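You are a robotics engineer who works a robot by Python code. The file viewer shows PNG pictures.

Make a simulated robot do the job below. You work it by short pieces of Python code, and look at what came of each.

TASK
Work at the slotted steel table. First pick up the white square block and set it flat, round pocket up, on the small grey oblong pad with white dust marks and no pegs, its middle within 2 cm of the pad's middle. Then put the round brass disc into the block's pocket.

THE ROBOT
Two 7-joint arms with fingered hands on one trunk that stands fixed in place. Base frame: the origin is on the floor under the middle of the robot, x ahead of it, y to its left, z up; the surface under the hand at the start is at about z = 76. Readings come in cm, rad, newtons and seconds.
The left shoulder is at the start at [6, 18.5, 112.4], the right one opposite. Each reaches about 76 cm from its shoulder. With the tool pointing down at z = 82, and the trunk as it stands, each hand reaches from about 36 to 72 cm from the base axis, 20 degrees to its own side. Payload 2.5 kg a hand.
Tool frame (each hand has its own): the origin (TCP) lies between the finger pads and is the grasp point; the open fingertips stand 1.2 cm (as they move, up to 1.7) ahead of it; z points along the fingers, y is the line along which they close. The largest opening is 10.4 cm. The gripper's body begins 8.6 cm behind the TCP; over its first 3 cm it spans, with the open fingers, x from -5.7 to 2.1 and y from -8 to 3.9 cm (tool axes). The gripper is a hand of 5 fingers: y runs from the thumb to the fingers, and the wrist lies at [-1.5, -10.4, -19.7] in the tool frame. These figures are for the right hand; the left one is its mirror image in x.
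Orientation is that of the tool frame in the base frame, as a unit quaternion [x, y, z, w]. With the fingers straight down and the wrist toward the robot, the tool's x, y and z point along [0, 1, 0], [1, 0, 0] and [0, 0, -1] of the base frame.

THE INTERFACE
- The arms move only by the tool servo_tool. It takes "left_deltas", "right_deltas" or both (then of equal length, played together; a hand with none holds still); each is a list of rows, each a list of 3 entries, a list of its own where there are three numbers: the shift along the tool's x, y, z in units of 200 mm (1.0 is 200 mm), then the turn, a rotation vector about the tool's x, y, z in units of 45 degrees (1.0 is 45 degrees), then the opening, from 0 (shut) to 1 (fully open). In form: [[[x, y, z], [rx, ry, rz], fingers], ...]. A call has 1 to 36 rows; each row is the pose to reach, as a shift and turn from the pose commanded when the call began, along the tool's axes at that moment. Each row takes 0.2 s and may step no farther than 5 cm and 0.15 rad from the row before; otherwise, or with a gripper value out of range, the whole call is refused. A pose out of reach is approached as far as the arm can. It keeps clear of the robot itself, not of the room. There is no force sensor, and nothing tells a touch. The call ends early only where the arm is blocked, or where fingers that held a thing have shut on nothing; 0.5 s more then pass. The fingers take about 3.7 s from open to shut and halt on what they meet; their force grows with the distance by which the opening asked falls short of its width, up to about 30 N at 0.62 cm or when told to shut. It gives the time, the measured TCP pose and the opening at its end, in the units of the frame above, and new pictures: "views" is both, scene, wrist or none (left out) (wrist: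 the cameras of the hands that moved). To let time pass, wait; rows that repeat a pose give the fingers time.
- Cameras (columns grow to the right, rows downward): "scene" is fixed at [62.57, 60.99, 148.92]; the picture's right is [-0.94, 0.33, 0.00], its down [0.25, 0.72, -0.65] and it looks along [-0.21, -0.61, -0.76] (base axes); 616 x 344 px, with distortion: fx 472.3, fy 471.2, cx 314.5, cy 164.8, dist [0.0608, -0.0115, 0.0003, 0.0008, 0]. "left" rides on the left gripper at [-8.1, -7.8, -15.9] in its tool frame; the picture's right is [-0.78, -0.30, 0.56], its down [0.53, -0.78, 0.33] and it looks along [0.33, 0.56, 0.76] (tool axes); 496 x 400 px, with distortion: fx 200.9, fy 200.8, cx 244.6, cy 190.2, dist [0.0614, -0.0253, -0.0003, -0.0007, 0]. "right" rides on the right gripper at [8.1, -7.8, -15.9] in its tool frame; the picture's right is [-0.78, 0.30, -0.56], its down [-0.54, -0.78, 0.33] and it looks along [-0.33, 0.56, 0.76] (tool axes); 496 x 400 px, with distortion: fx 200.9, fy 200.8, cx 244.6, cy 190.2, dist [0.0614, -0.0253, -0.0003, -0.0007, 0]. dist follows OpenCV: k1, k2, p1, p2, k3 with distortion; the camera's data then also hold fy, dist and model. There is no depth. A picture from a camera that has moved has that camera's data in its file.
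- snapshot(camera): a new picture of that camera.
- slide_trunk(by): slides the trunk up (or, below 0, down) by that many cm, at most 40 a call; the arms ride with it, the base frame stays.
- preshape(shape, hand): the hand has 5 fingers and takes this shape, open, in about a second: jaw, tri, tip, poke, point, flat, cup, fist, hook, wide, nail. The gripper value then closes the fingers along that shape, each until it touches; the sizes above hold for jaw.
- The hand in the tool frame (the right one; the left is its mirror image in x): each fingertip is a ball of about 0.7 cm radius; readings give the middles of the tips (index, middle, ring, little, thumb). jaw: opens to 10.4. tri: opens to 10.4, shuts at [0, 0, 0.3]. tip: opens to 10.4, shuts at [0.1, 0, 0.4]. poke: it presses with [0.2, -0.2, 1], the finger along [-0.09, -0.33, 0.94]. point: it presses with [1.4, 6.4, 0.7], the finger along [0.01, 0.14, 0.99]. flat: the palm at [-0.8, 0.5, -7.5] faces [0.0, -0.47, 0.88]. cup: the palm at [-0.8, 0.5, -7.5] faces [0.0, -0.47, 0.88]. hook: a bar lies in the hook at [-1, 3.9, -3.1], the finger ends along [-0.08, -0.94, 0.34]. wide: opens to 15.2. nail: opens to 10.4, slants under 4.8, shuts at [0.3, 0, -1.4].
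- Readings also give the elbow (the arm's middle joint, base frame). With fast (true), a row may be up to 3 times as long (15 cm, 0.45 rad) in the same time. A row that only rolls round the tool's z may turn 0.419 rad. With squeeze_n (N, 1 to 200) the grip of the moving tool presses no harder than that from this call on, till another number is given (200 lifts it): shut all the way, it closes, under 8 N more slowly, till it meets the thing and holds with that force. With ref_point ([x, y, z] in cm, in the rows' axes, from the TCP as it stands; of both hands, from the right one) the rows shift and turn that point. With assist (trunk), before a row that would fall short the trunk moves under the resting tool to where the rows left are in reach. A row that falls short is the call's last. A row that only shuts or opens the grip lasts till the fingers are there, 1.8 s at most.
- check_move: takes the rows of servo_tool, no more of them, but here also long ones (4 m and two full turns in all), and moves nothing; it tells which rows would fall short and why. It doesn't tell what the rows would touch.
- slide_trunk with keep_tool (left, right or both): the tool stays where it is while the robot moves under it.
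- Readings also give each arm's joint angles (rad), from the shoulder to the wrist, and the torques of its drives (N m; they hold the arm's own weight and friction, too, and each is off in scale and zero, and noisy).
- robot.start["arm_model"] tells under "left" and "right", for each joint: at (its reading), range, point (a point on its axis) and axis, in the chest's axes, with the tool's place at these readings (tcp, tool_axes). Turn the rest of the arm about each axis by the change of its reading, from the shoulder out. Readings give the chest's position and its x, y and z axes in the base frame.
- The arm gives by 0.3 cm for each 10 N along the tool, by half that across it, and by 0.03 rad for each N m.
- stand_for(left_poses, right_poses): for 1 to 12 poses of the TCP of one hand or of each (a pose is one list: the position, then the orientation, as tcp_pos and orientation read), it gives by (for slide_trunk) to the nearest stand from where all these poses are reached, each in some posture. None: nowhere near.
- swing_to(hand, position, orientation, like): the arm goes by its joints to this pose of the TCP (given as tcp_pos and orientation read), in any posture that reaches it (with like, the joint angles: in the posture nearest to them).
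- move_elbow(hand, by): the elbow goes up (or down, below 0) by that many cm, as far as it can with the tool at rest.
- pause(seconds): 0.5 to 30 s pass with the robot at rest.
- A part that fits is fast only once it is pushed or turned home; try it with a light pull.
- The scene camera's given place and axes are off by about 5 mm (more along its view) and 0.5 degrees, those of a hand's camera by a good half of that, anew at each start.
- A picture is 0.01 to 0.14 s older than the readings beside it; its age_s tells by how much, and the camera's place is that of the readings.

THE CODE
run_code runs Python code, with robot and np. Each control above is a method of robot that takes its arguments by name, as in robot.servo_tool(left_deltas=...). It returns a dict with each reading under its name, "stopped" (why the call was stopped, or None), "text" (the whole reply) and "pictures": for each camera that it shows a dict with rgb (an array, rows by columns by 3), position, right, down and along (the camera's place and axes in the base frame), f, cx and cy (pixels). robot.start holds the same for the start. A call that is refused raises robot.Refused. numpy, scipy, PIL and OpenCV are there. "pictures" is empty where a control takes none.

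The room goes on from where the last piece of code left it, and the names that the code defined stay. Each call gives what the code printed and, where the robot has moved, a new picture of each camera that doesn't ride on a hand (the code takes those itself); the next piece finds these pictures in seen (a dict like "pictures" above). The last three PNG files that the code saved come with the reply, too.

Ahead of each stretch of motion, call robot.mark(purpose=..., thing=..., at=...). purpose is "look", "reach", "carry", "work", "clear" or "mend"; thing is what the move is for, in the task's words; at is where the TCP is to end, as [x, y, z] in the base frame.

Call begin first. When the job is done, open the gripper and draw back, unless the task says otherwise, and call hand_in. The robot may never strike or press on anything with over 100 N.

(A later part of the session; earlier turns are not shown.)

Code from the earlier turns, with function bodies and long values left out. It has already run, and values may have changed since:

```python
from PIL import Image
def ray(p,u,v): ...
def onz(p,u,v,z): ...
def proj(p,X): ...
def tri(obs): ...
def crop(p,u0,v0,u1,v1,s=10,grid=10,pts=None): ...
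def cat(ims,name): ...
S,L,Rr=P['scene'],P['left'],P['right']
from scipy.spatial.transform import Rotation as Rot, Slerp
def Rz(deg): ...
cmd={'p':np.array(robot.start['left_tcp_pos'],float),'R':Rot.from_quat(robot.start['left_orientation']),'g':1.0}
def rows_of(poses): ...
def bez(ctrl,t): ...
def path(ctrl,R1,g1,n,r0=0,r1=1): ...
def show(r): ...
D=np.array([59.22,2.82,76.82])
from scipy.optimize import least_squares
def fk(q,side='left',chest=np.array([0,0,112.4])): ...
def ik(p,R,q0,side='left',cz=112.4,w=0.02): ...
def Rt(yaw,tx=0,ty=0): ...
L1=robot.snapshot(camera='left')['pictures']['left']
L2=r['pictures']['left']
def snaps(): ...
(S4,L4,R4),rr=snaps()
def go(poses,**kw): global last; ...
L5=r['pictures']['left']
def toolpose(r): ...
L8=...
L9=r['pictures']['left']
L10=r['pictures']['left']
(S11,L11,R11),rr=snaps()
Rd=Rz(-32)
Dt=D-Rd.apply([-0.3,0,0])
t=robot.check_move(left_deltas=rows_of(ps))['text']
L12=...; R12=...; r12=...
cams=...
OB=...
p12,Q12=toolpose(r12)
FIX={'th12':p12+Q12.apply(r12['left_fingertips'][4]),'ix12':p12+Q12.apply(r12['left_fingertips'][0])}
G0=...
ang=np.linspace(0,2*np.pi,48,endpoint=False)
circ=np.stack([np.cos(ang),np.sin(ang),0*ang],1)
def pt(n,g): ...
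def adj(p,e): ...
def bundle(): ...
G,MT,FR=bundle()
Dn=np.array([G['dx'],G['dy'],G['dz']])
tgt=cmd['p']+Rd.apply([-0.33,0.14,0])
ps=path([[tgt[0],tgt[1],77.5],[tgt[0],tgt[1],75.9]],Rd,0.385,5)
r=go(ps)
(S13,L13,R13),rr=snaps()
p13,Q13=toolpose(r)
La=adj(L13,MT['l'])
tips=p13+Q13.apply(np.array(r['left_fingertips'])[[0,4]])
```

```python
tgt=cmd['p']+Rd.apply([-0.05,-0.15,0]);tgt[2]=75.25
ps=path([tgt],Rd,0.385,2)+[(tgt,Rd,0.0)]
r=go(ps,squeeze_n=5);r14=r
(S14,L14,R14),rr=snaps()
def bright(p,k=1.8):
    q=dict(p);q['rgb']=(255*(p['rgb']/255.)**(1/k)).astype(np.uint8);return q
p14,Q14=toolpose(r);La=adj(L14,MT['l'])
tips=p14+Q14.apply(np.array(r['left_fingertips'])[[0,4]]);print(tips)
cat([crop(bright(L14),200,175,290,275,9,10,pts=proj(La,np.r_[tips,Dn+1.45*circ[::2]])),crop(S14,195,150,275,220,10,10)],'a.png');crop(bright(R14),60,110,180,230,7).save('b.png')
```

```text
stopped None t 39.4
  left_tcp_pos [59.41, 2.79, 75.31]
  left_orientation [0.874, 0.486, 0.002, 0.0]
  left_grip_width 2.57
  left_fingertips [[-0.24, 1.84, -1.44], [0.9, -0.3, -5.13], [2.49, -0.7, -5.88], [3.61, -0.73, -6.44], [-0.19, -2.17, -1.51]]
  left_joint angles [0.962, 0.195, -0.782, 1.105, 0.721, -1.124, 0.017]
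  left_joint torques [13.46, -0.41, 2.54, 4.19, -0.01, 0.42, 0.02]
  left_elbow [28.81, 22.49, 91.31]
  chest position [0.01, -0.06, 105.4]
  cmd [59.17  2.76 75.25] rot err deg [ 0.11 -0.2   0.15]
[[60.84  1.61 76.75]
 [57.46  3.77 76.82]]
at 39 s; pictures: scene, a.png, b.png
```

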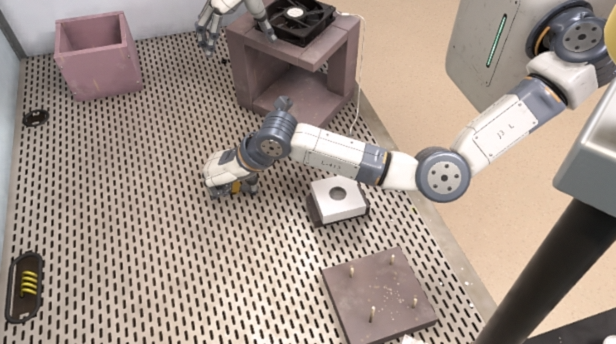

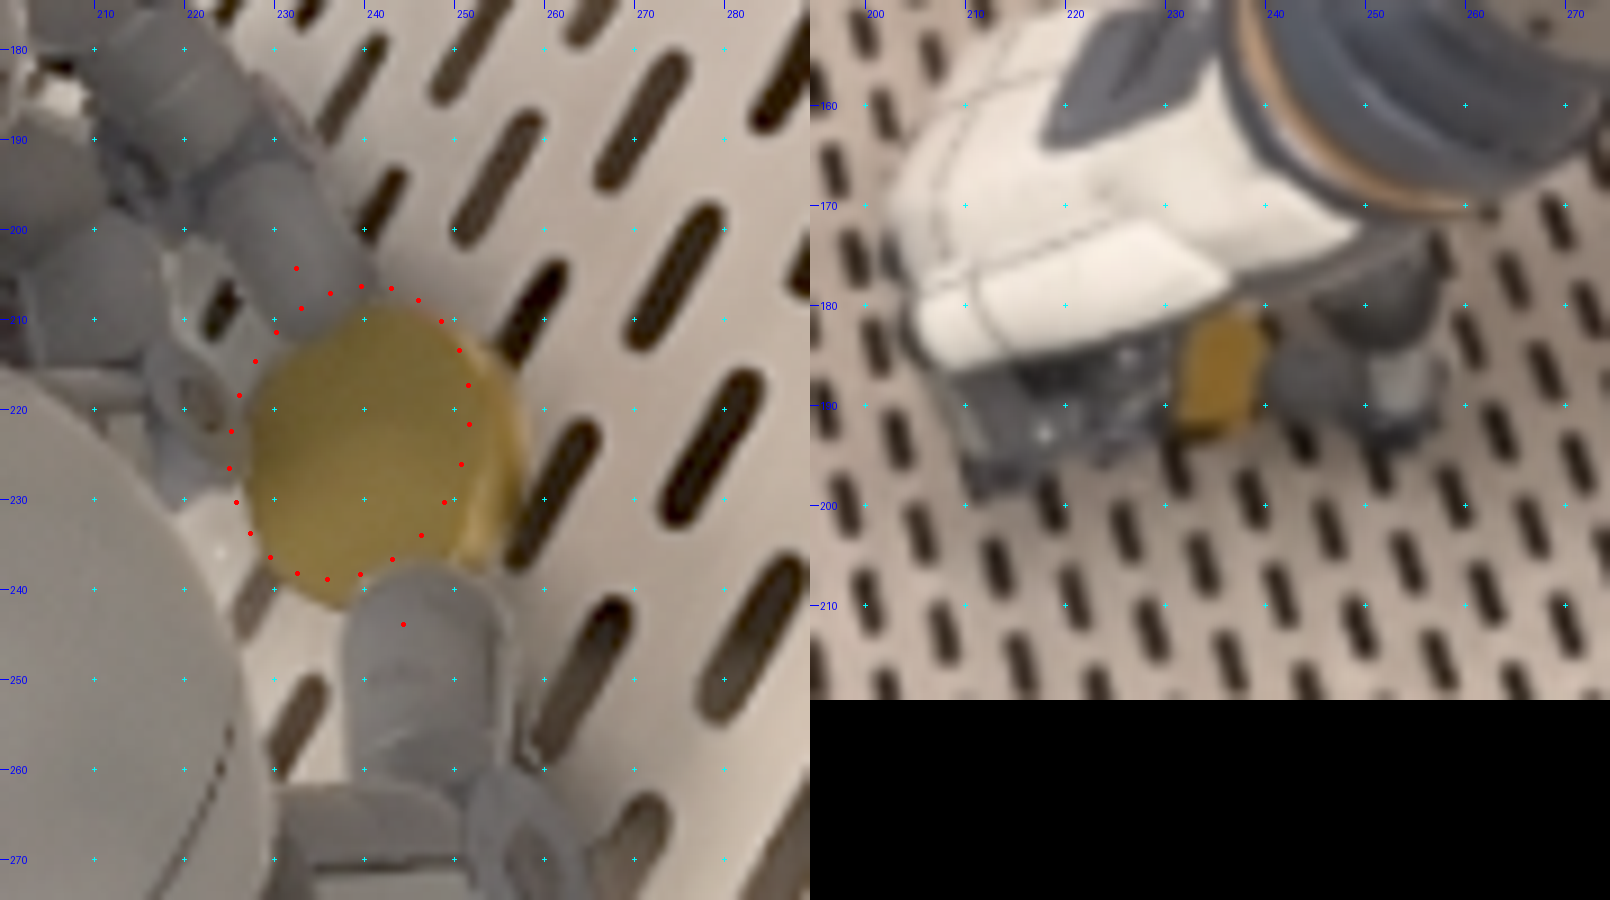

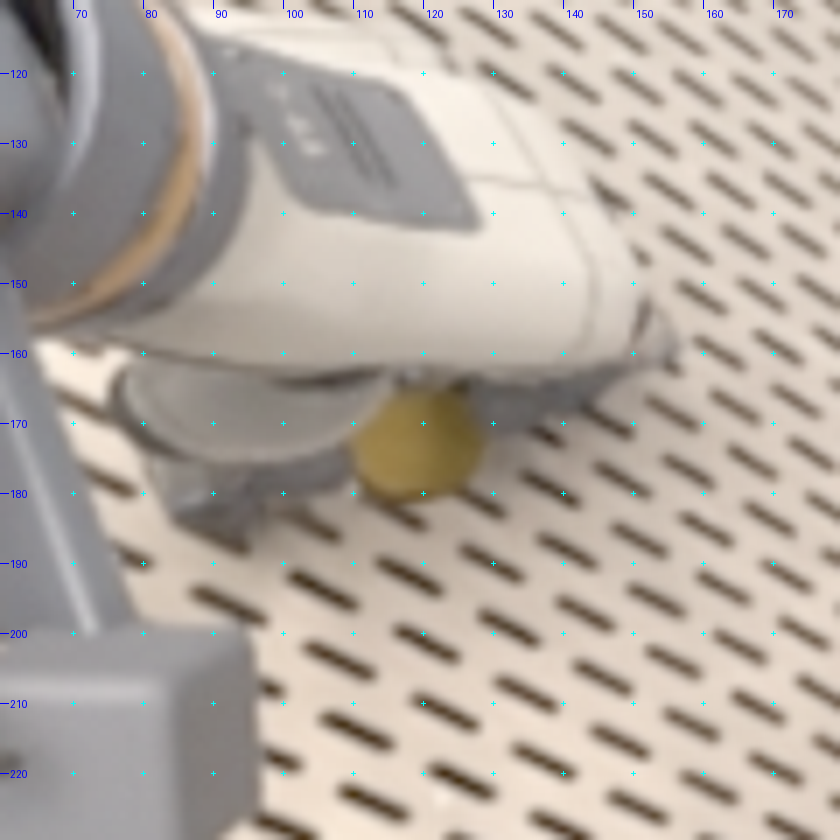

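```python
PK=np.array([G['b3x'],G['b3y'],G['zt']+G['hb']+G['hp']])
robot.mark(purpose='carry',thing='round brass disc',at=[42.2,14.0,80.3])
ps=[(cmd['p']+[0,0,h],Rd,0.0) for h in (0.5,1.2,2.0,2.6)]
r=go(ps);r15=r
(S15,L15,R15),rr=snaps()
p15,Q15=toolpose(r);La=adj(L15,MT['l'])
tips=p15+Q15.apply(np.array(r['left_fingertips'])[[0,4]]);print(tips)
cat([crop(bright(L15),200,175,290,275,9,10,pts=proj(La,tips)),crop(S15,195,150,275,220,10,10)],'a.png');crop(bright(R15),60,110,180,230,7).save('b.png')
```

```text
stopped None t 40.7
  left_tcp_pos [59.26, 2.88, 77.88]
  left_orientation [0.874, 0.486, 0.001, -0.001]
  left_grip_width 2.4
  left_fingertips [[-0.27, 1.86, -1.37], [0.86, -0.32, -5.69], [2.47, -0.47, -6.4], [3.76, -0.64, -6.97], [-0.25, -2.11, -1.53]]
  left_joint angles [0.993, 0.208, -0.768, 1.159, 0.731, -1.194, 0.04]
  left_joint torques [15.97, -0.59, 3.42, 4.45, 0.06, 0.66, -0.02]
  left_elbow [29.4, 22.95, 91.9]
  chest position [0.04, -0.06, 105.4]
  cmd [59.17  2.76 77.85] rot err deg [ 0.16 -0.04  0.15]
[[60.7   1.67 79.25]
 [57.33  3.78 79.41]]
at 41 s; pictures: scene, a.png, b.png
```

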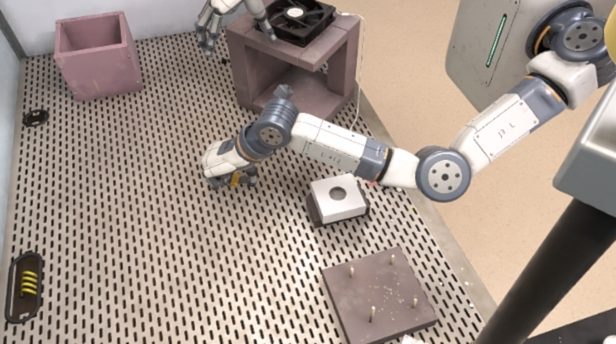

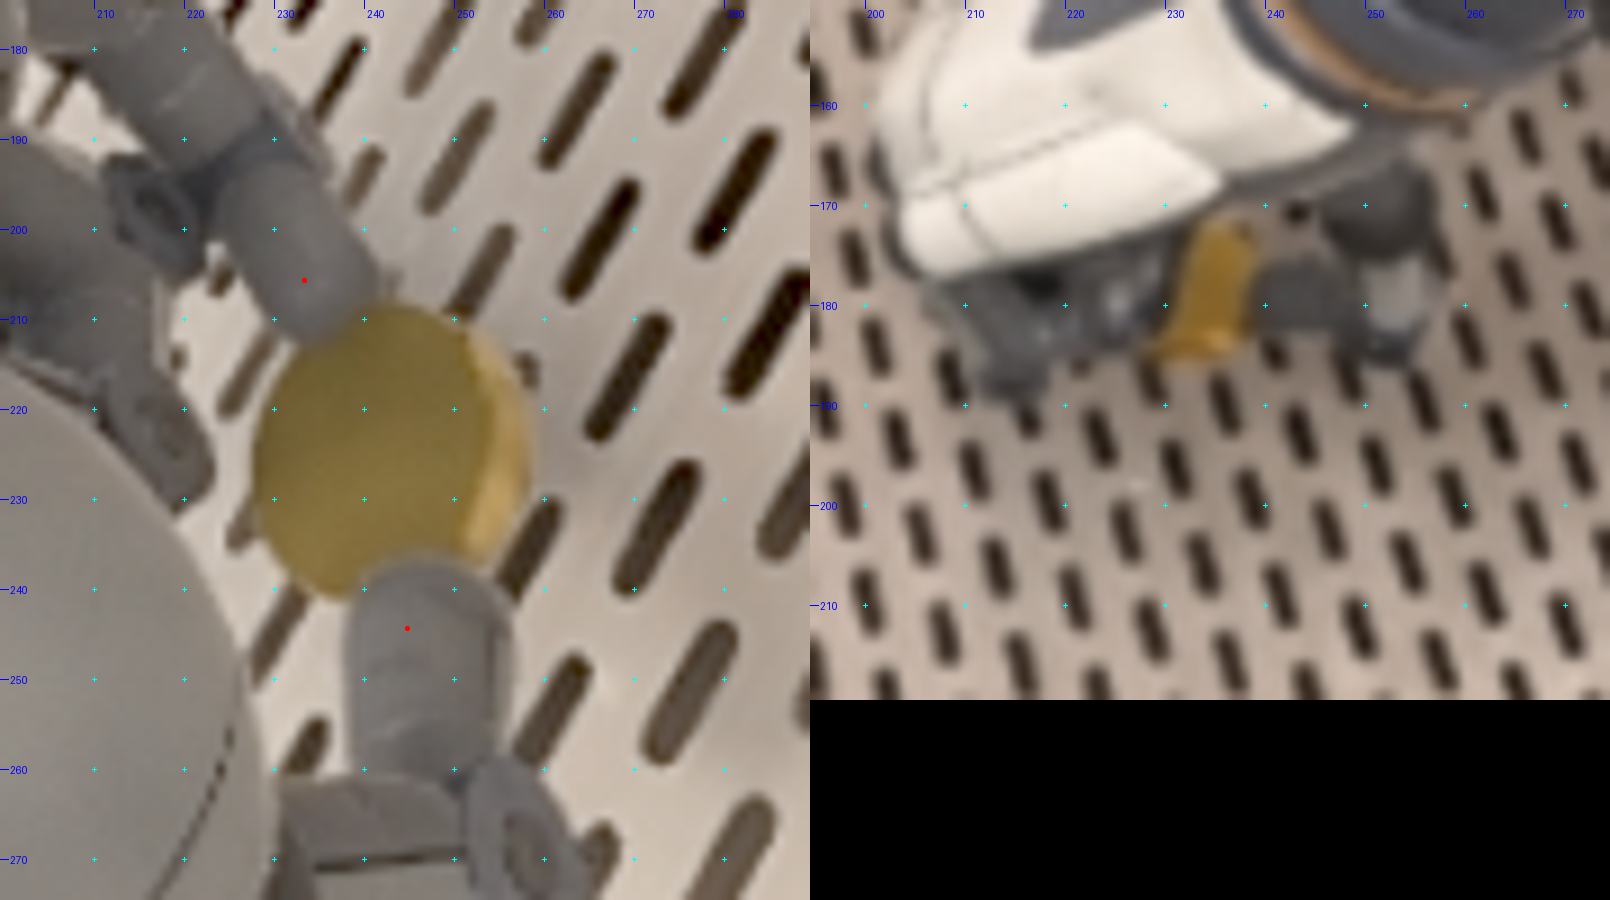

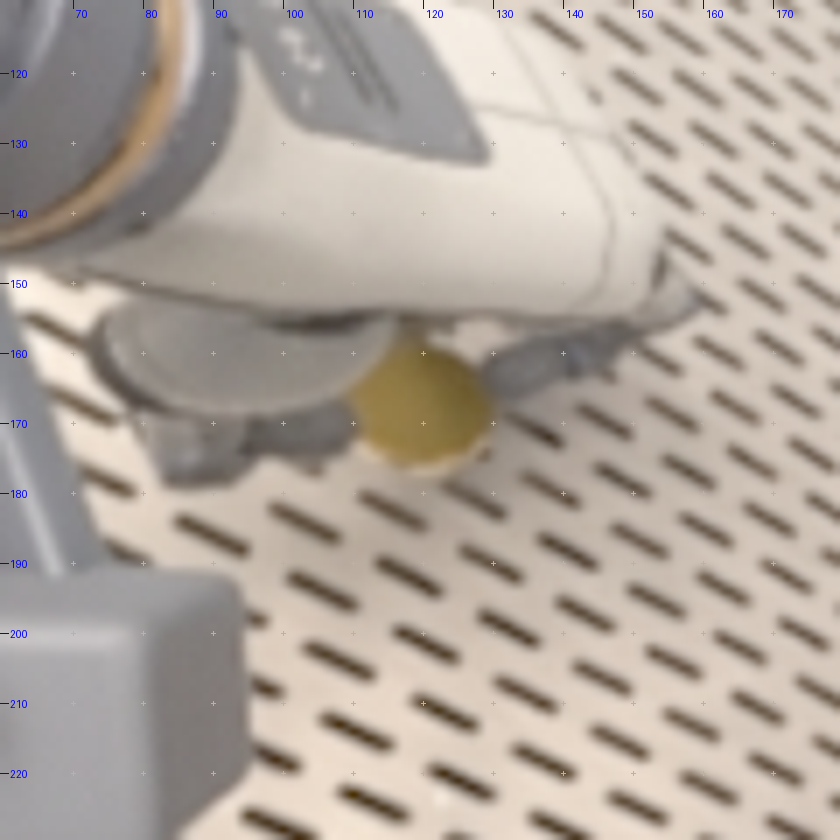

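```python
doff=Q15.inv().apply(onz(La,240.6,224.6,p15[2]+1.42)-p15);print('disc in tool',doff,'pocket',PK)
T=PK-Rd.apply([doff[0],doff[1],0])
ps=path([[cmd['p'][0],cmd['p'][1],83.5],[T[0]+1.5,T[1]-1,85],[T[0],T[1],81.3]],Rd,0,18)
print(np.array([p for p,_,_ in ps]))
t=robot.check_move(left_deltas=rows_of(ps))['text'];print(t)
if t.startswith('every'):
    r=go(ps);r16=r
    (S16,L16,R16),rr=snaps()
    p16,Q16=toolpose(r);La=adj(L16,MT['l']);Sa=adj(S16,MT['s'])
    cat([crop(bright(L16,1.3),200,175,290,275,9,10,pts=proj(La,PK+1.59*circ[::2])),crop(S16,300,155,380,225,10,10,pts=proj(Sa,PK+1.59*circ[::3]))],'a.png')
```

```text
disc in tool [-0.4  -0.29 -1.42] pocket [41.9  13.87 80.96]
[[59.16  2.76 78.02]
 [59.09  2.81 78.53]
 [58.8   3.   79.3 ]
 [58.18  3.42 80.16]
 [57.23  4.06 80.98]
 [56.01  4.88 81.7 ]
 [54.59  5.84 82.28]
 [53.03  6.88 82.74]
 [51.4   7.98 83.07]
 [49.76  9.08 83.26]
 [48.16 10.16 83.32]
 [46.66 11.17 83.26]
 [45.31 12.08 83.06]
 [44.17 12.84 82.74]
 [43.29 13.44 82.32]
 [42.71 13.82 81.84]
 [42.43 14.01 81.45]
 [42.36 14.06 81.3 ]]
every row is in reach
left fingertips at the last pose, as now bent (base frame): [[43.8, 12.8, 82.6], [42.6, 15.0, 86.9], [43.3, 16.5, 87.6], [43.8, 17.5, 88.2], [40.5, 15.0, 82.7]]
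stopped None t 44.7
  left_tcp_pos [42.35, 14.21, 81.18]
  left_orientation [0.874, 0.486, 0.002, 0.0]
  left_grip_width 2.39
  left_fingertips [[-0.27, 1.86, -1.37], [0.86, -0.32, -5.69], [2.47, -0.47, -6.4], [3.76, -0.64, -6.97], [-0.25, -2.11, -1.53]]
  left_joint angles [0.565, 0.838, -0.527, 2.152, 0.93, -1.4, 0.284]
  left_joint torques [10.05, 2.71, 3.89, 2.61, -0.12, 0.63, 0.02]
  left_elbow [17.42, 38.08, 90.65]
  chest position [-0.05, 0.01, 105.19]
  cmd [42.36 14.06 81.3 ] rot err deg [ 0.11 -0.2   0.15]
at 45 s; pictures: scene, a.png
```

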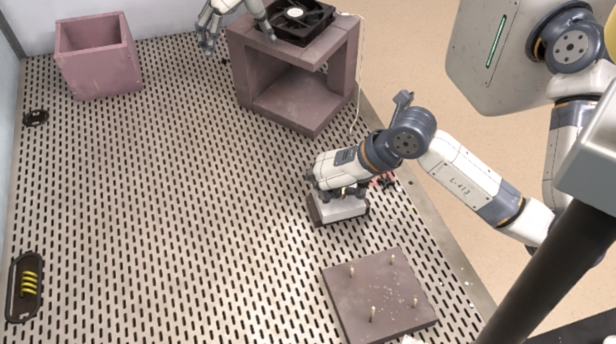

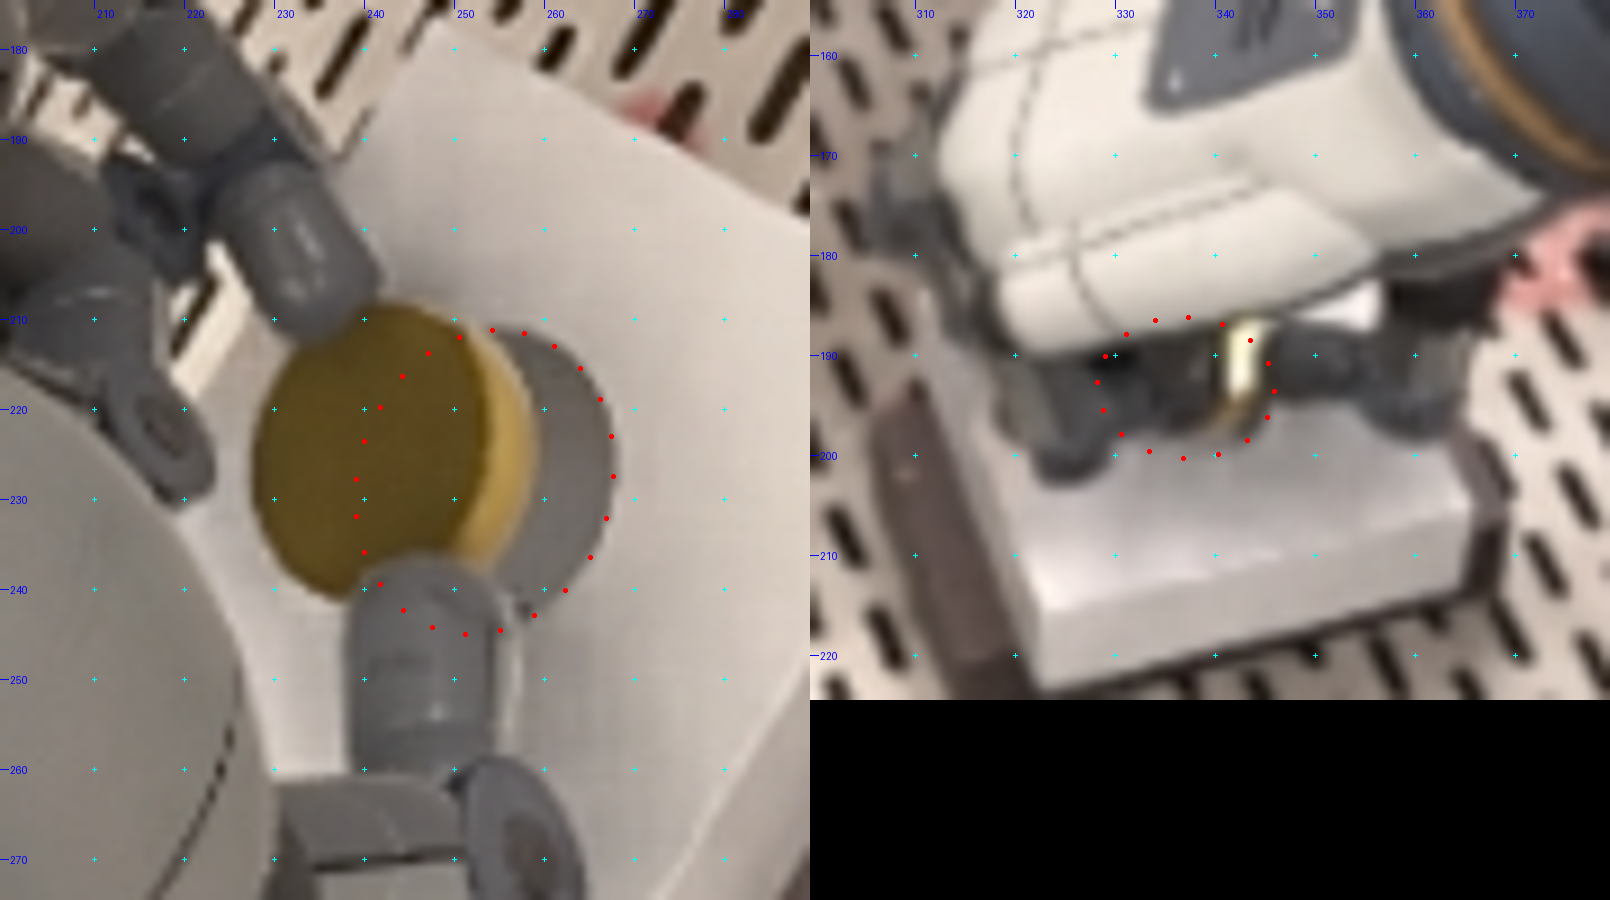

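```python
from scipy.ndimage import map_coordinates, gaussian_filter1d
def edges(p,C,rad,angs,chan,w=2.5):
    img=p['rgb'].astype(float)@np.array(chan);c=proj(p,C)[0];out=[]
    for a in angs:
        q=proj(p,C+rad*np.array([np.cos(a),np.sin(a),0]))[0];n=(q-c)/np.linalg.norm(q-c)
        s=np.arange(-w,w,0.1);v=map_coordinates(img,[q[1]+s*n[1],q[0]+s*n[0]],order=3)
        g=np.abs(np.gradient(gaussian_filter1d(v,3,mode='nearest')));out.append(q+s[g.argmax()]*n)
    return np.array(out)
def fitc(p,uv,z,rad=None):
    Q=np.array([onz(p,*a,z)[:2] for a in uv])
    f=lambda x:np.linalg.norm(Q-x[:2],axis=1)-(x[2] if rad is None else rad)
    s=least_squares(f,np.r_[PK[:2],1.5],loss='soft_l1',f_scale=0.03);return s.x,np.std(s.fun)
def sel(p,C,rad,cond):
    A=np.linspace(0,2*np.pi,90,endpoint=False);return [a for a in A if cond(*proj(p,C+rad*np.array([np.cos(a),np.sin(a),0]))[0])]
np.set_printoptions(precision=3)
L11a=adj(L11,MT['l']);e=edges(L11a,PK,1.59,np.linspace(0,6.2,60),[1,1,1]);print('pocket L11',fitc(L11a,e,PK[2]))
Dc=p16+Q16.apply(doff)
e1=edges(La,Dc,1.45,sel(La,Dc,1.45,lambda u,v:(u<236 and v>215) or (u>242 and v<234)),[0.5,0.5,1]);print('disc top',fitc(La,e1,Dc[2]))
e2=edges(La,PK,1.59,sel(La,PK,1.59,lambda u,v:u>257),[1,1,1]);print('pocket',fitc(La,e2,PK[2]),fitc(La,e2,PK[2],1.58))
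Db=Dc-[0,0,0.8]
e3=edges(La,Db,1.45,sel(La,Db,1.45,lambda u,v:u>253 and v<235),[1,0.5,-1])
for h in (0.6,0.7,0.8,0.9):print('disc bottom',h,fitc(La,e3,Dc[2]-h,1.45))
crop(bright(L16,1.3),220,200,275,255,16,10,pts=np.r_[e1,e2,e3]).save('a.png')
```

```text
pocket L11 (array([42.068, 13.949,  1.595]), np.float64(0.015347140536801541))
disc top (array([42.129, 14.03 ,  1.472]), np.float64(0.06208926851031344))
pocket (array([41.892, 13.84 ,  1.592]), np.float64(0.010293703062404853)) (array([41.879, 13.831,  1.5  ]), np.float64(0.010906309058907881))
disc bottom 0.6 (array([41.997, 13.979,  1.5  ]), np.float64(0.015935311734388953))
disc bottom 0.7 (array([42.06 , 13.989,  1.5  ]), np.float64(0.01686709932694059))
disc bottom 0.8 (array([42.123, 13.998,  1.5  ]), np.float64(0.017822425249682167))
disc bottom 0.9 (array([42.186, 14.007,  1.5  ]), np.float64(0.01879952532717942))
at 45 s; pictures: a.png
```

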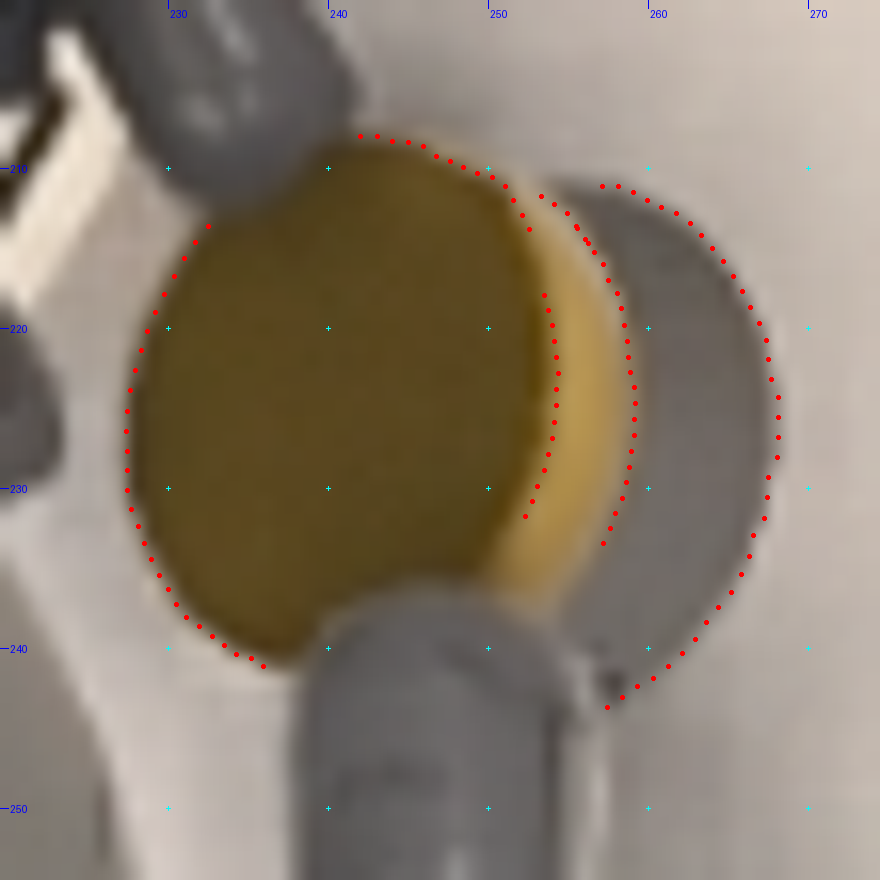

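```python
tgt=cmd['p']+[-0.18,-0.15,0];tgt[2]=80.5
r=go(path([[tgt[0],tgt[1],81.0],tgt],Rd,0,4));r17=r
(S17,L17,R17),rr=snaps()
def measure(Lx,r):
    p,Q=toolpose(r);La=adj(Lx,MT['l'])
    print('cam in tool',Q.inv().apply(Lx['position']-p))
    Dc=onz(La,240.6,224.6,p[2]+1.52)
    e1=edges(La,Dc,1.44,sel(La,Dc,1.44,lambda u,v:(u<236 and v>215) or (u>242 and v<234)),[0.5,0.5,1]);print('disc top',Dc[2],fitc(La,e1,Dc[2]))
    crop(bright(Lx,1.3),220,200,275,255,16,10,pts=np.r_[e1]).save('a.png')
    cs=np.array([pt('b3'+s,G)[0] for s in ('++','+-','--','-+')])
    crop(Lx,190,160,330,300,7,10,pts=proj(La,cs)).save('b.png')
    return La,Dc
La,Dc=measure(L17,r)
```

```text
stopped None t 45.7
  left_tcp_pos [42.28, 14.03, 80.35]
  left_orientation [0.874, 0.486, 0.002, 0.0]
  left_grip_width 2.38
  left_fingertips [[-0.27, 1.86, -1.37], [0.86, -0.32, -5.69], [2.47, -0.47, -6.4], [3.76, -0.64, -6.97], [-0.25, -2.11, -1.53]]
  left_joint angles [0.543, 0.836, -0.536, 2.154, 0.908, -1.381, 0.288]
  left_joint torques [7.89, 3.37, 3.77, 2.48, -0.12, 0.63, -0.03]
  left_elbow [17.35, 37.89, 89.86]
  chest position [-0.05, 0.01, 105.19]
  cmd [42.177 13.908 80.5  ] rot err deg [ 0.111 -0.2    0.154]
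cam in tool [ -8.18   -7.921 -15.924]
disc top 81.86999999999999 (array([41.983, 13.736,  1.454]), np.float64(0.02631827115733642))
at 46 s; pictures: scene, a.png, b.png
```

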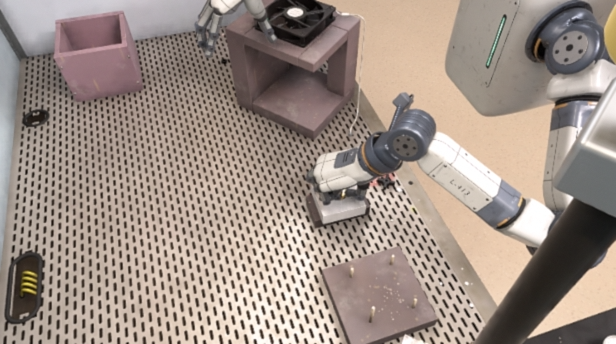

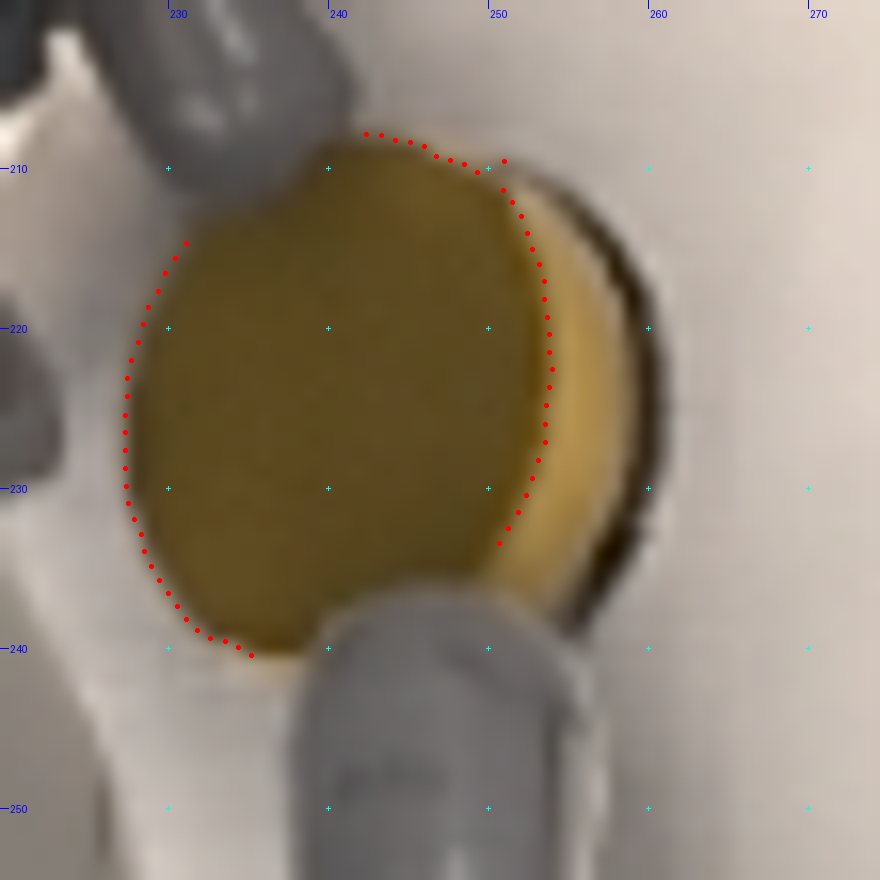

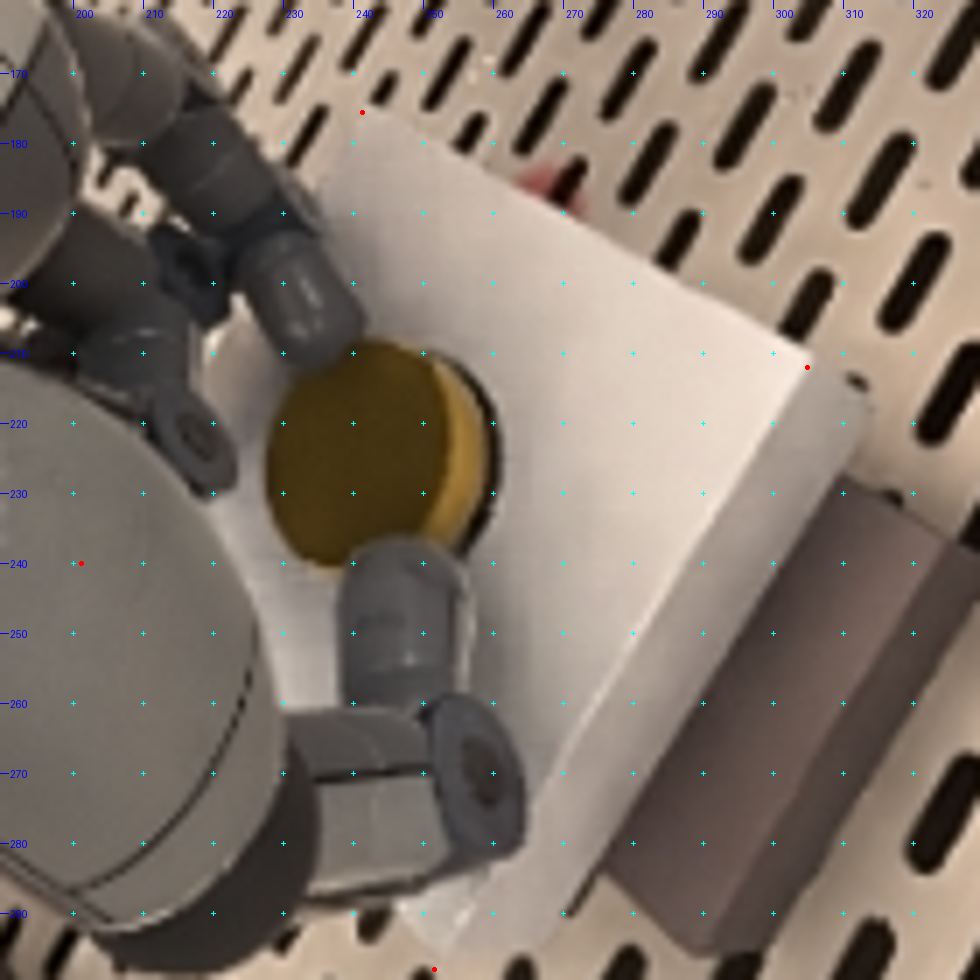

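```python
Pc=onz(La,246.7,226,PK[2])
e2=edges(La,Pc,1.59,sel(La,Pc,1.59,lambda u,v:u>254 and v<239),[1,1,1],w=1.1);print('pocket',fitc(La,e2,PK[2]),fitc(La,e2,PK[2],1.59))
Db=Dc-[0,0,0.8]
e3=edges(La,Db,1.44,sel(La,Db,1.44,lambda u,v:u>253 and v<237),[1,1,0],w=1.1)
print('disc bottom',Db[2],fitc(La,e3,Db[2],1.44))
crop(bright(L17,1.3),220,200,275,255,16,10,pts=np.r_[e2,e3]).save('a.png')
```

```text
pocket (array([41.944, 13.736,  1.604]), np.float64(0.0063618660799815594)) (array([41.932, 13.725,  1.5  ]), np.float64(0.006685020837226052))
disc bottom 81.07 (array([41.944, 13.712,  1.5  ]), np.float64(0.010409881436045458))
at 46 s; pictures: a.png
```

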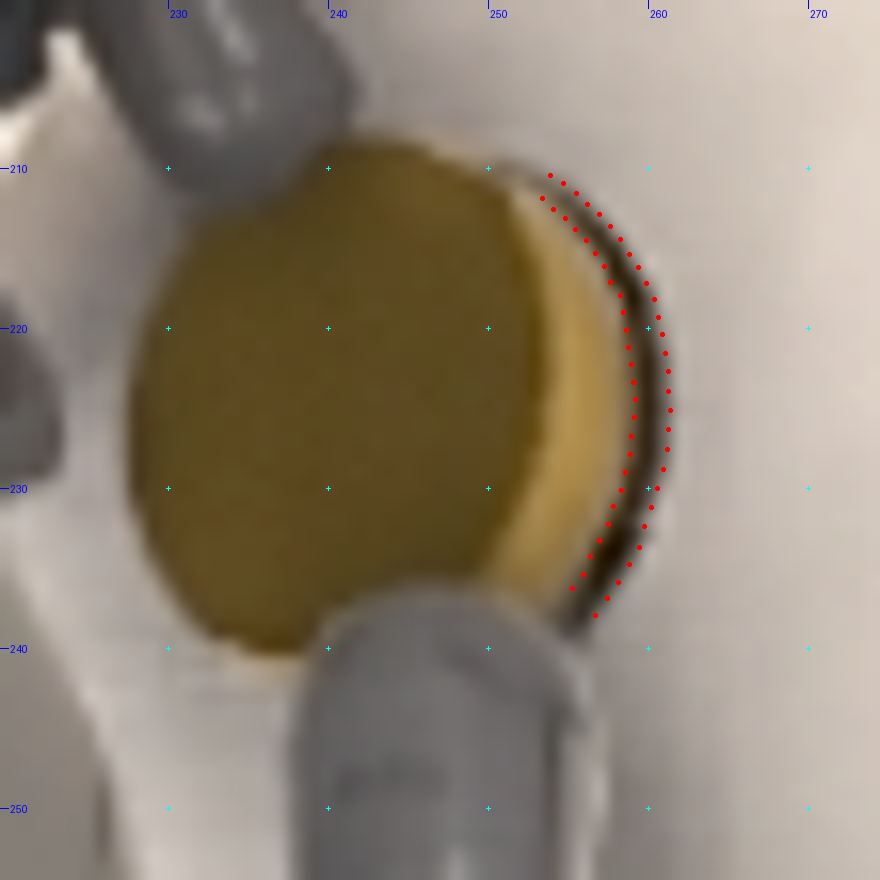

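```python
tgt=cmd['p']+[-0.03,0,-0.12]
r=go([(tgt,Rd,0.0)])
robot.mark(purpose='clear',thing='round brass disc',at=[41,24,96])
r=go([(tgt,Rd,0.385)]);r18=r
(S18,L18,R18),rr=snaps()
cat([crop(bright(L18,1.3),200,175,290,275,9,10),crop(S18,300,155,380,225,10,10)],'a.png')
```

```text
stopped None t 46.3
  left_tcp_pos [42.25, 14.05, 80.32]
  left_orientation [0.874, 0.486, 0.003, 0.001]
  left_grip_width 2.42
  left_fingertips [[-0.27, 1.86, -1.37], [0.86, -0.32, -5.69], [2.47, -0.47, -6.4], [3.76, -0.64, -6.97], [-0.25, -2.11, -1.53]]
  left_joint angles [0.539, 0.838, -0.536, 2.155, 0.906, -1.375, 0.288]
  left_joint torques [7.57, 2.61, 2.68, 1.71, -0.08, 0.3, -0.06]
  left_elbow [17.19, 37.85, 90.16]
  chest position [-0.08, -0.0, 105.19]
  cmd [42.147 13.908 80.38 ] rot err deg [ 0.066 -0.356  0.154]
stopped None t 47.6
  left_tcp_pos [42.26, 14.04, 80.32]
  left_orientation [0.874, 0.485, 0.002, 0.0]
  left_grip_width 4.28
  left_fingertips [[-0.06, 2.83, -1.42], [0.84, -0.45, -4.86], [2.42, -0.71, -5.73], [3.73, -0.77, -6.34], [-0.11, -2.89, -1.48]]
  left_joint angles [0.543, 0.838, -0.536, 2.154, 0.906, -1.379, 0.288]
  left_joint torques [6.83, 3.4, 2.92, 2.22, -0.16, 0.42, -0.03]
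  left_elbow [17.18, 38.04, 90.12]
  chest position [-0.07, -0.0, 105.18]
  cmd [42.147 13.908 80.38 ] rot err deg [ 0.111 -0.201  0.054]
at 48 s; pictures: scene, a.png
```

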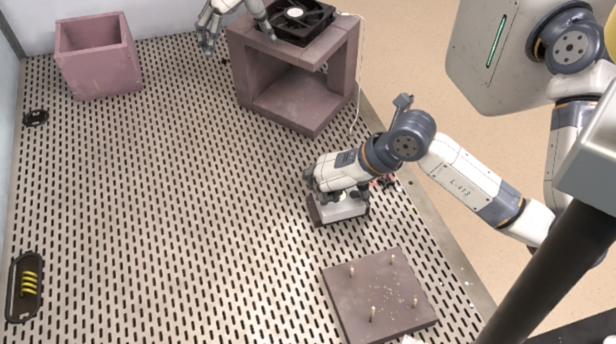

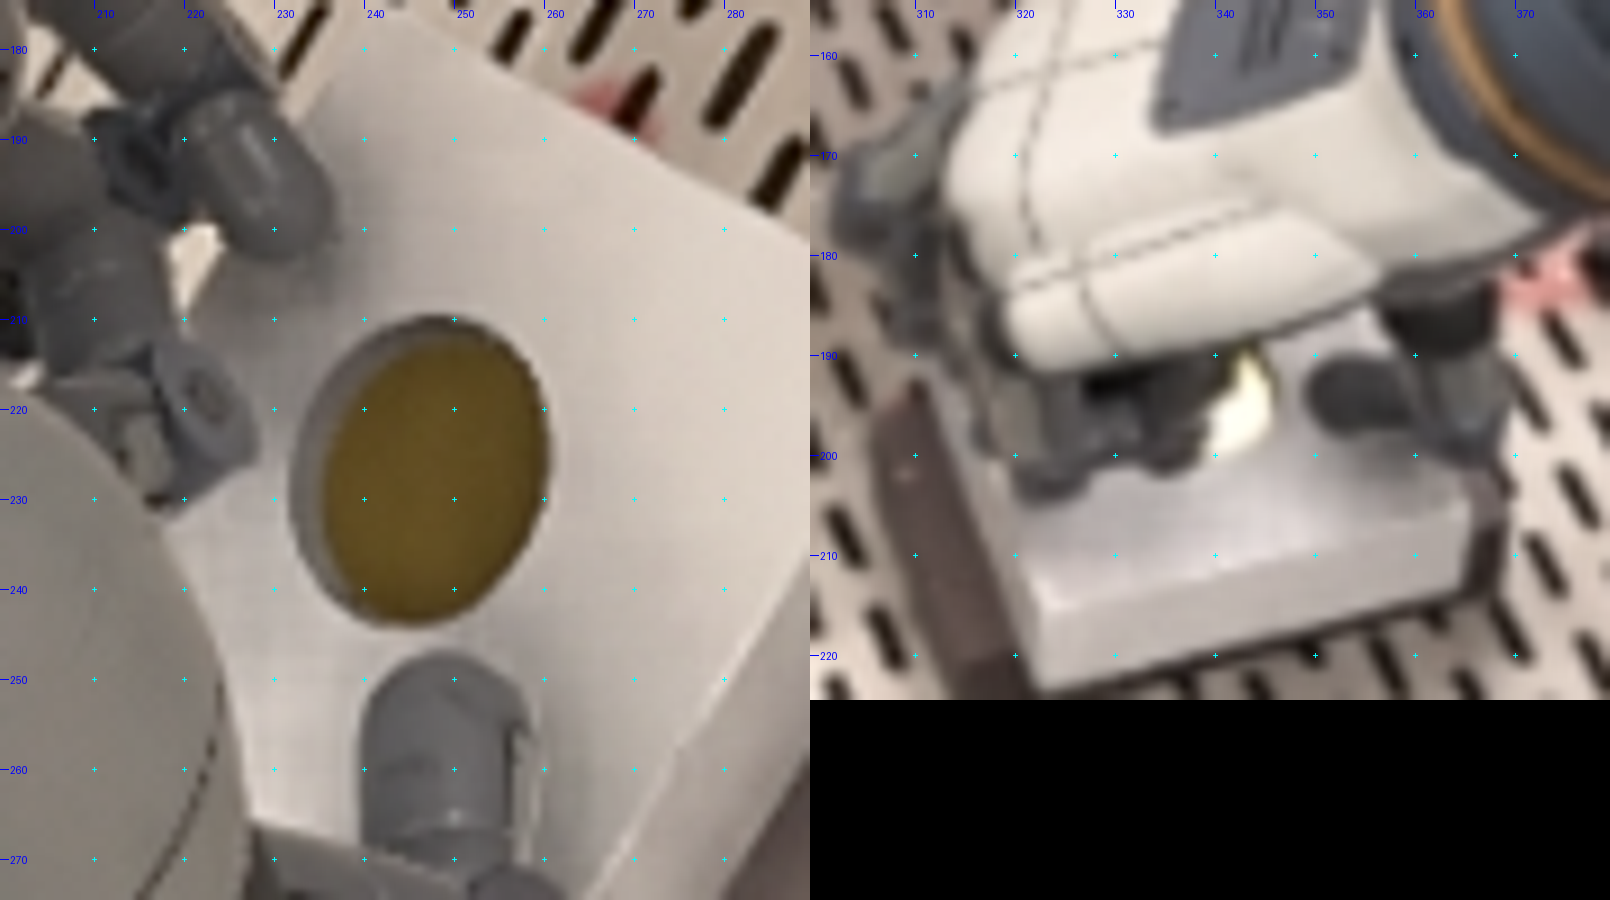

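```python
E=[40.5,17,97]
robot.mark(purpose='clear',thing='round brass disc',at=E)
ps=path([[cmd['p'][0],cmd['p'][1],90],E],Rd,1,12)
ps=[(p,Q,0.385 if p[2]<83 else 1.0) for p,Q,g in ps]
t=robot.check_move(left_deltas=rows_of(ps))['text'];print(t)
if t.startswith('every'):
    r=go(ps,squeeze_n=200)
    (S19,L19,R19),rr=snaps();La=adj(L19,MT['l']);Sa=adj(S19,MT['s'])
    cs=np.array([pt(k+s,G)[0] for k in ('b3','p') for s in ('++','+-','--','-+')])
    u,v=proj(La,PK)[0].astype(int)
    cat([crop(L19,u-55,v-55,u+55,v+55,7,10,pts=proj(La,cs)),crop(S19,295,160,385,235,10,10,pts=proj(Sa,cs))],'a.png')
    o=Image.new('RGB',(1232,1376));o.paste(crop(S,0,0,616,344,2,0),(0,0));o.paste(crop(S19,0,0,616,344,2,0),(0,688));o.save('b.png')
    print('block-pad offset',np.hypot(G['b3x']-G['px'],G['b3y']-G['py']))
```

```text
every row is in reach
left fingertips at the last pose, as now bent (base frame): [[42.8, 15.5, 98.3], [40.7, 18.0, 101.7], [41.2, 19.5, 102.6], [41.8, 20.6, 103.2], [38.0, 18.5, 98.4]]
stopped stopped in row 3 (left hand): the held thing left the tool; the commanded pose is now the measured one t 48.3
  left_tcp_pos [42.09, 13.95, 81.41]
  left_orientation [0.874, 0.486, 0.001, 0.0]
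  left_grip_width 3.97
  left_fingertips [[-0.16, 2.71, -1.29], [0.95, -0.37, -4.72], [2.45, -0.61, -5.75], [3.53, -0.74, -6.38], [-0.04, -2.74, -1.48]]
  left_joint angles [0.571, 0.838, -0.527, 2.164, 0.93, -1.412, 0.297]
  left_joint torques [9.09, 2.35, 3.87, 2.68, -0.12, 0.62, 0.02]
  left_elbow [17.63, 38.06, 90.56]
  chest position [-0.05, 0.01, 105.18]
  cmd [42.09 13.95 81.41] rot err deg [0. 0. 0.]
block-pad offset 0.16085272654817748
at 48 s; pictures: scene, a.png, b.png
```

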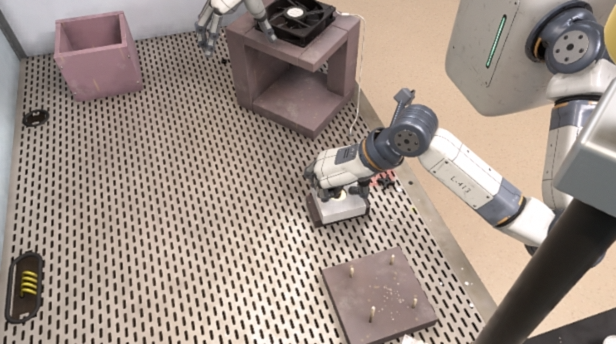

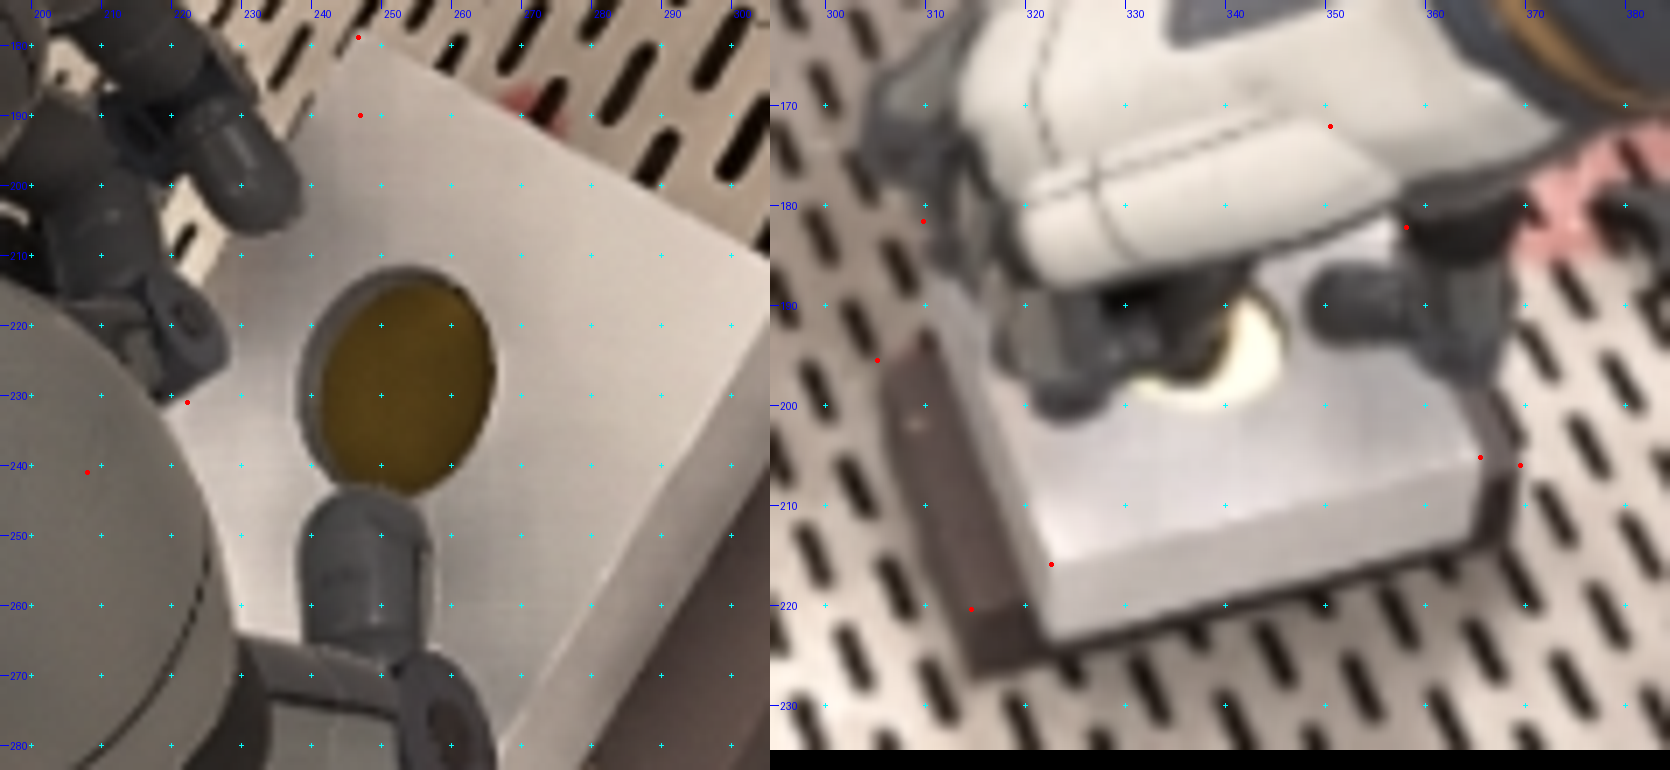

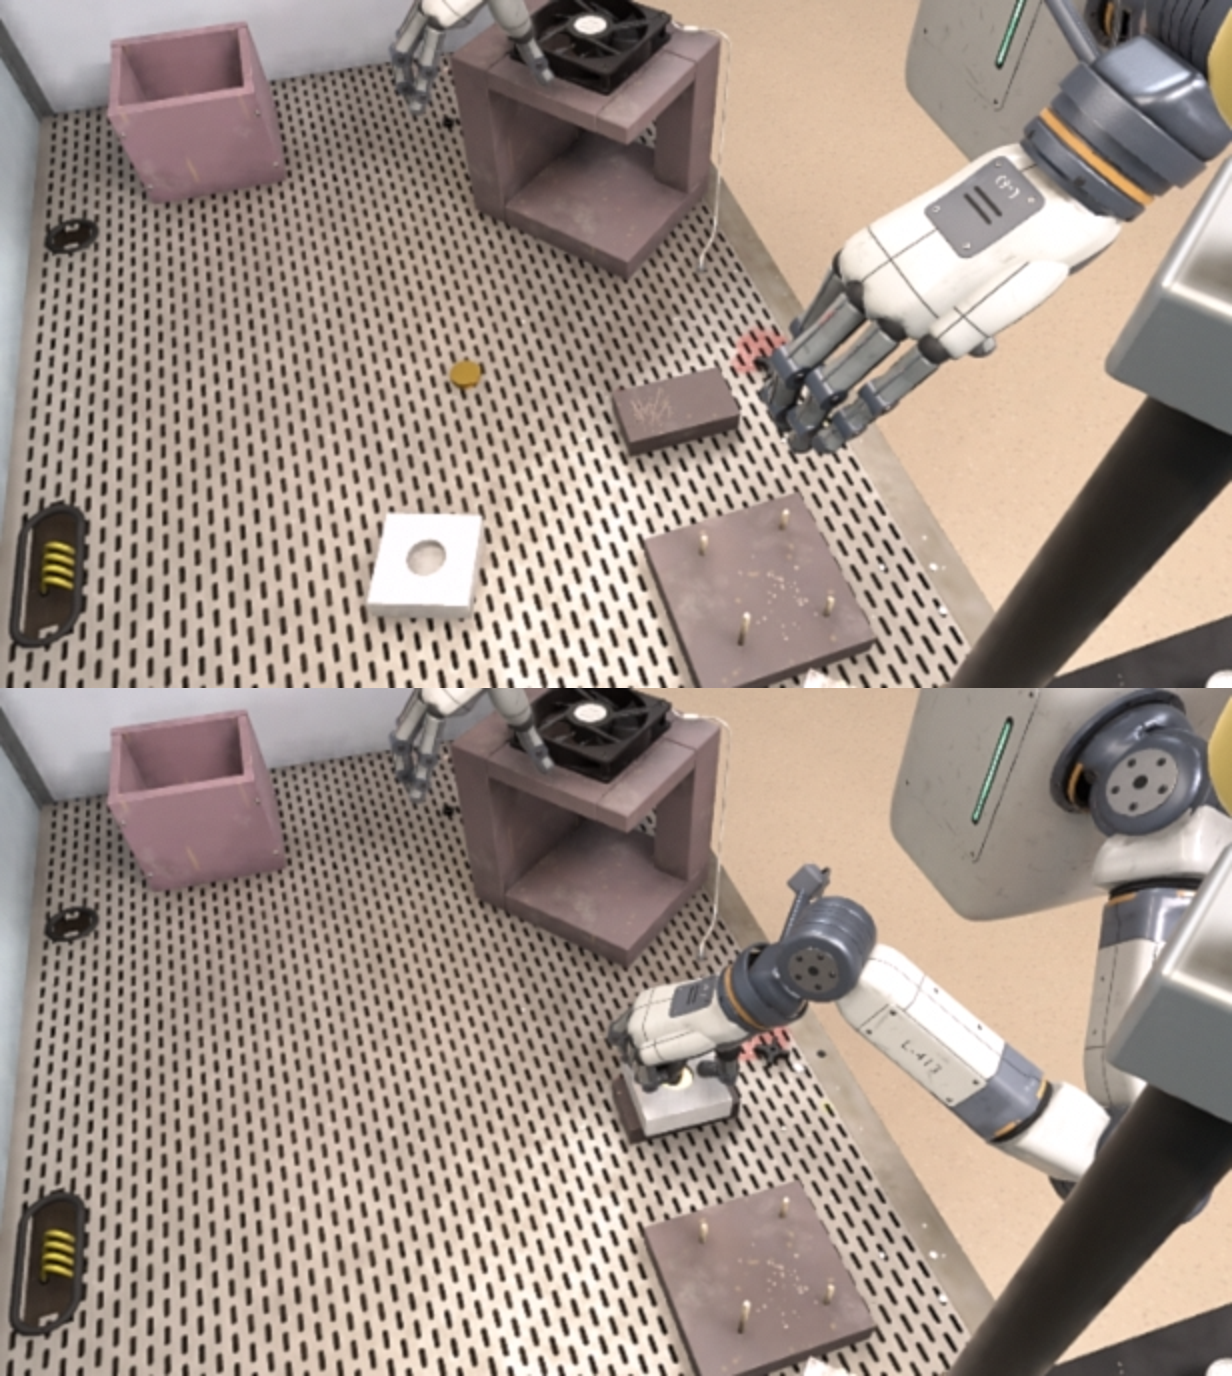

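```python
ps=path([[cmd['p'][0],cmd['p'][1],90],E],Rd,1,12)
ps=[(p,Q,0.385 if p[2]<83 else 1.0) for p,Q,g in ps]
r=go(ps)
(S19,L19,R19),rr=snaps();La=adj(L19,MT['l']);Sa=adj(S19,MT['s'])
u,v=proj(La,PK)[0].astype(int)
cat([crop(L19,u-55,v-55,u+55,v+55,7,10,pts=proj(La,cs)),crop(S19,295,160,385,235,10,10,pts=proj(Sa,cs))],'a.png')
```

```text
stopped None t 51.2
  left_tcp_pos [40.4, 16.96, 96.9]
  left_orientation [0.874, 0.486, 0.002, 0.0]
  left_grip_width 9.05
  left_fingertips [[-0.1, 5.78, 0.2], [0.95, -0.37, -4.72], [2.49, -0.74, -5.52], [3.54, -0.88, -6.17], [0.02, -5.88, 0.23]]
  left_joint angles [1.086, 0.941, -0.475, 2.131, 1.384, -1.716, 0.386]
  left_joint torques [9.11, 1.56, 3.93, 0.45, -0.25, 0.57, -0.02]
  left_elbow [21.8, 39.75, 99.03]
  chest position [-0.05, 0.01, 105.2]
  cmd [40.5 17.  97. ] rot err deg [ 0.111 -0.2    0.154]
at 53 s; pictures: scene, a.png
```

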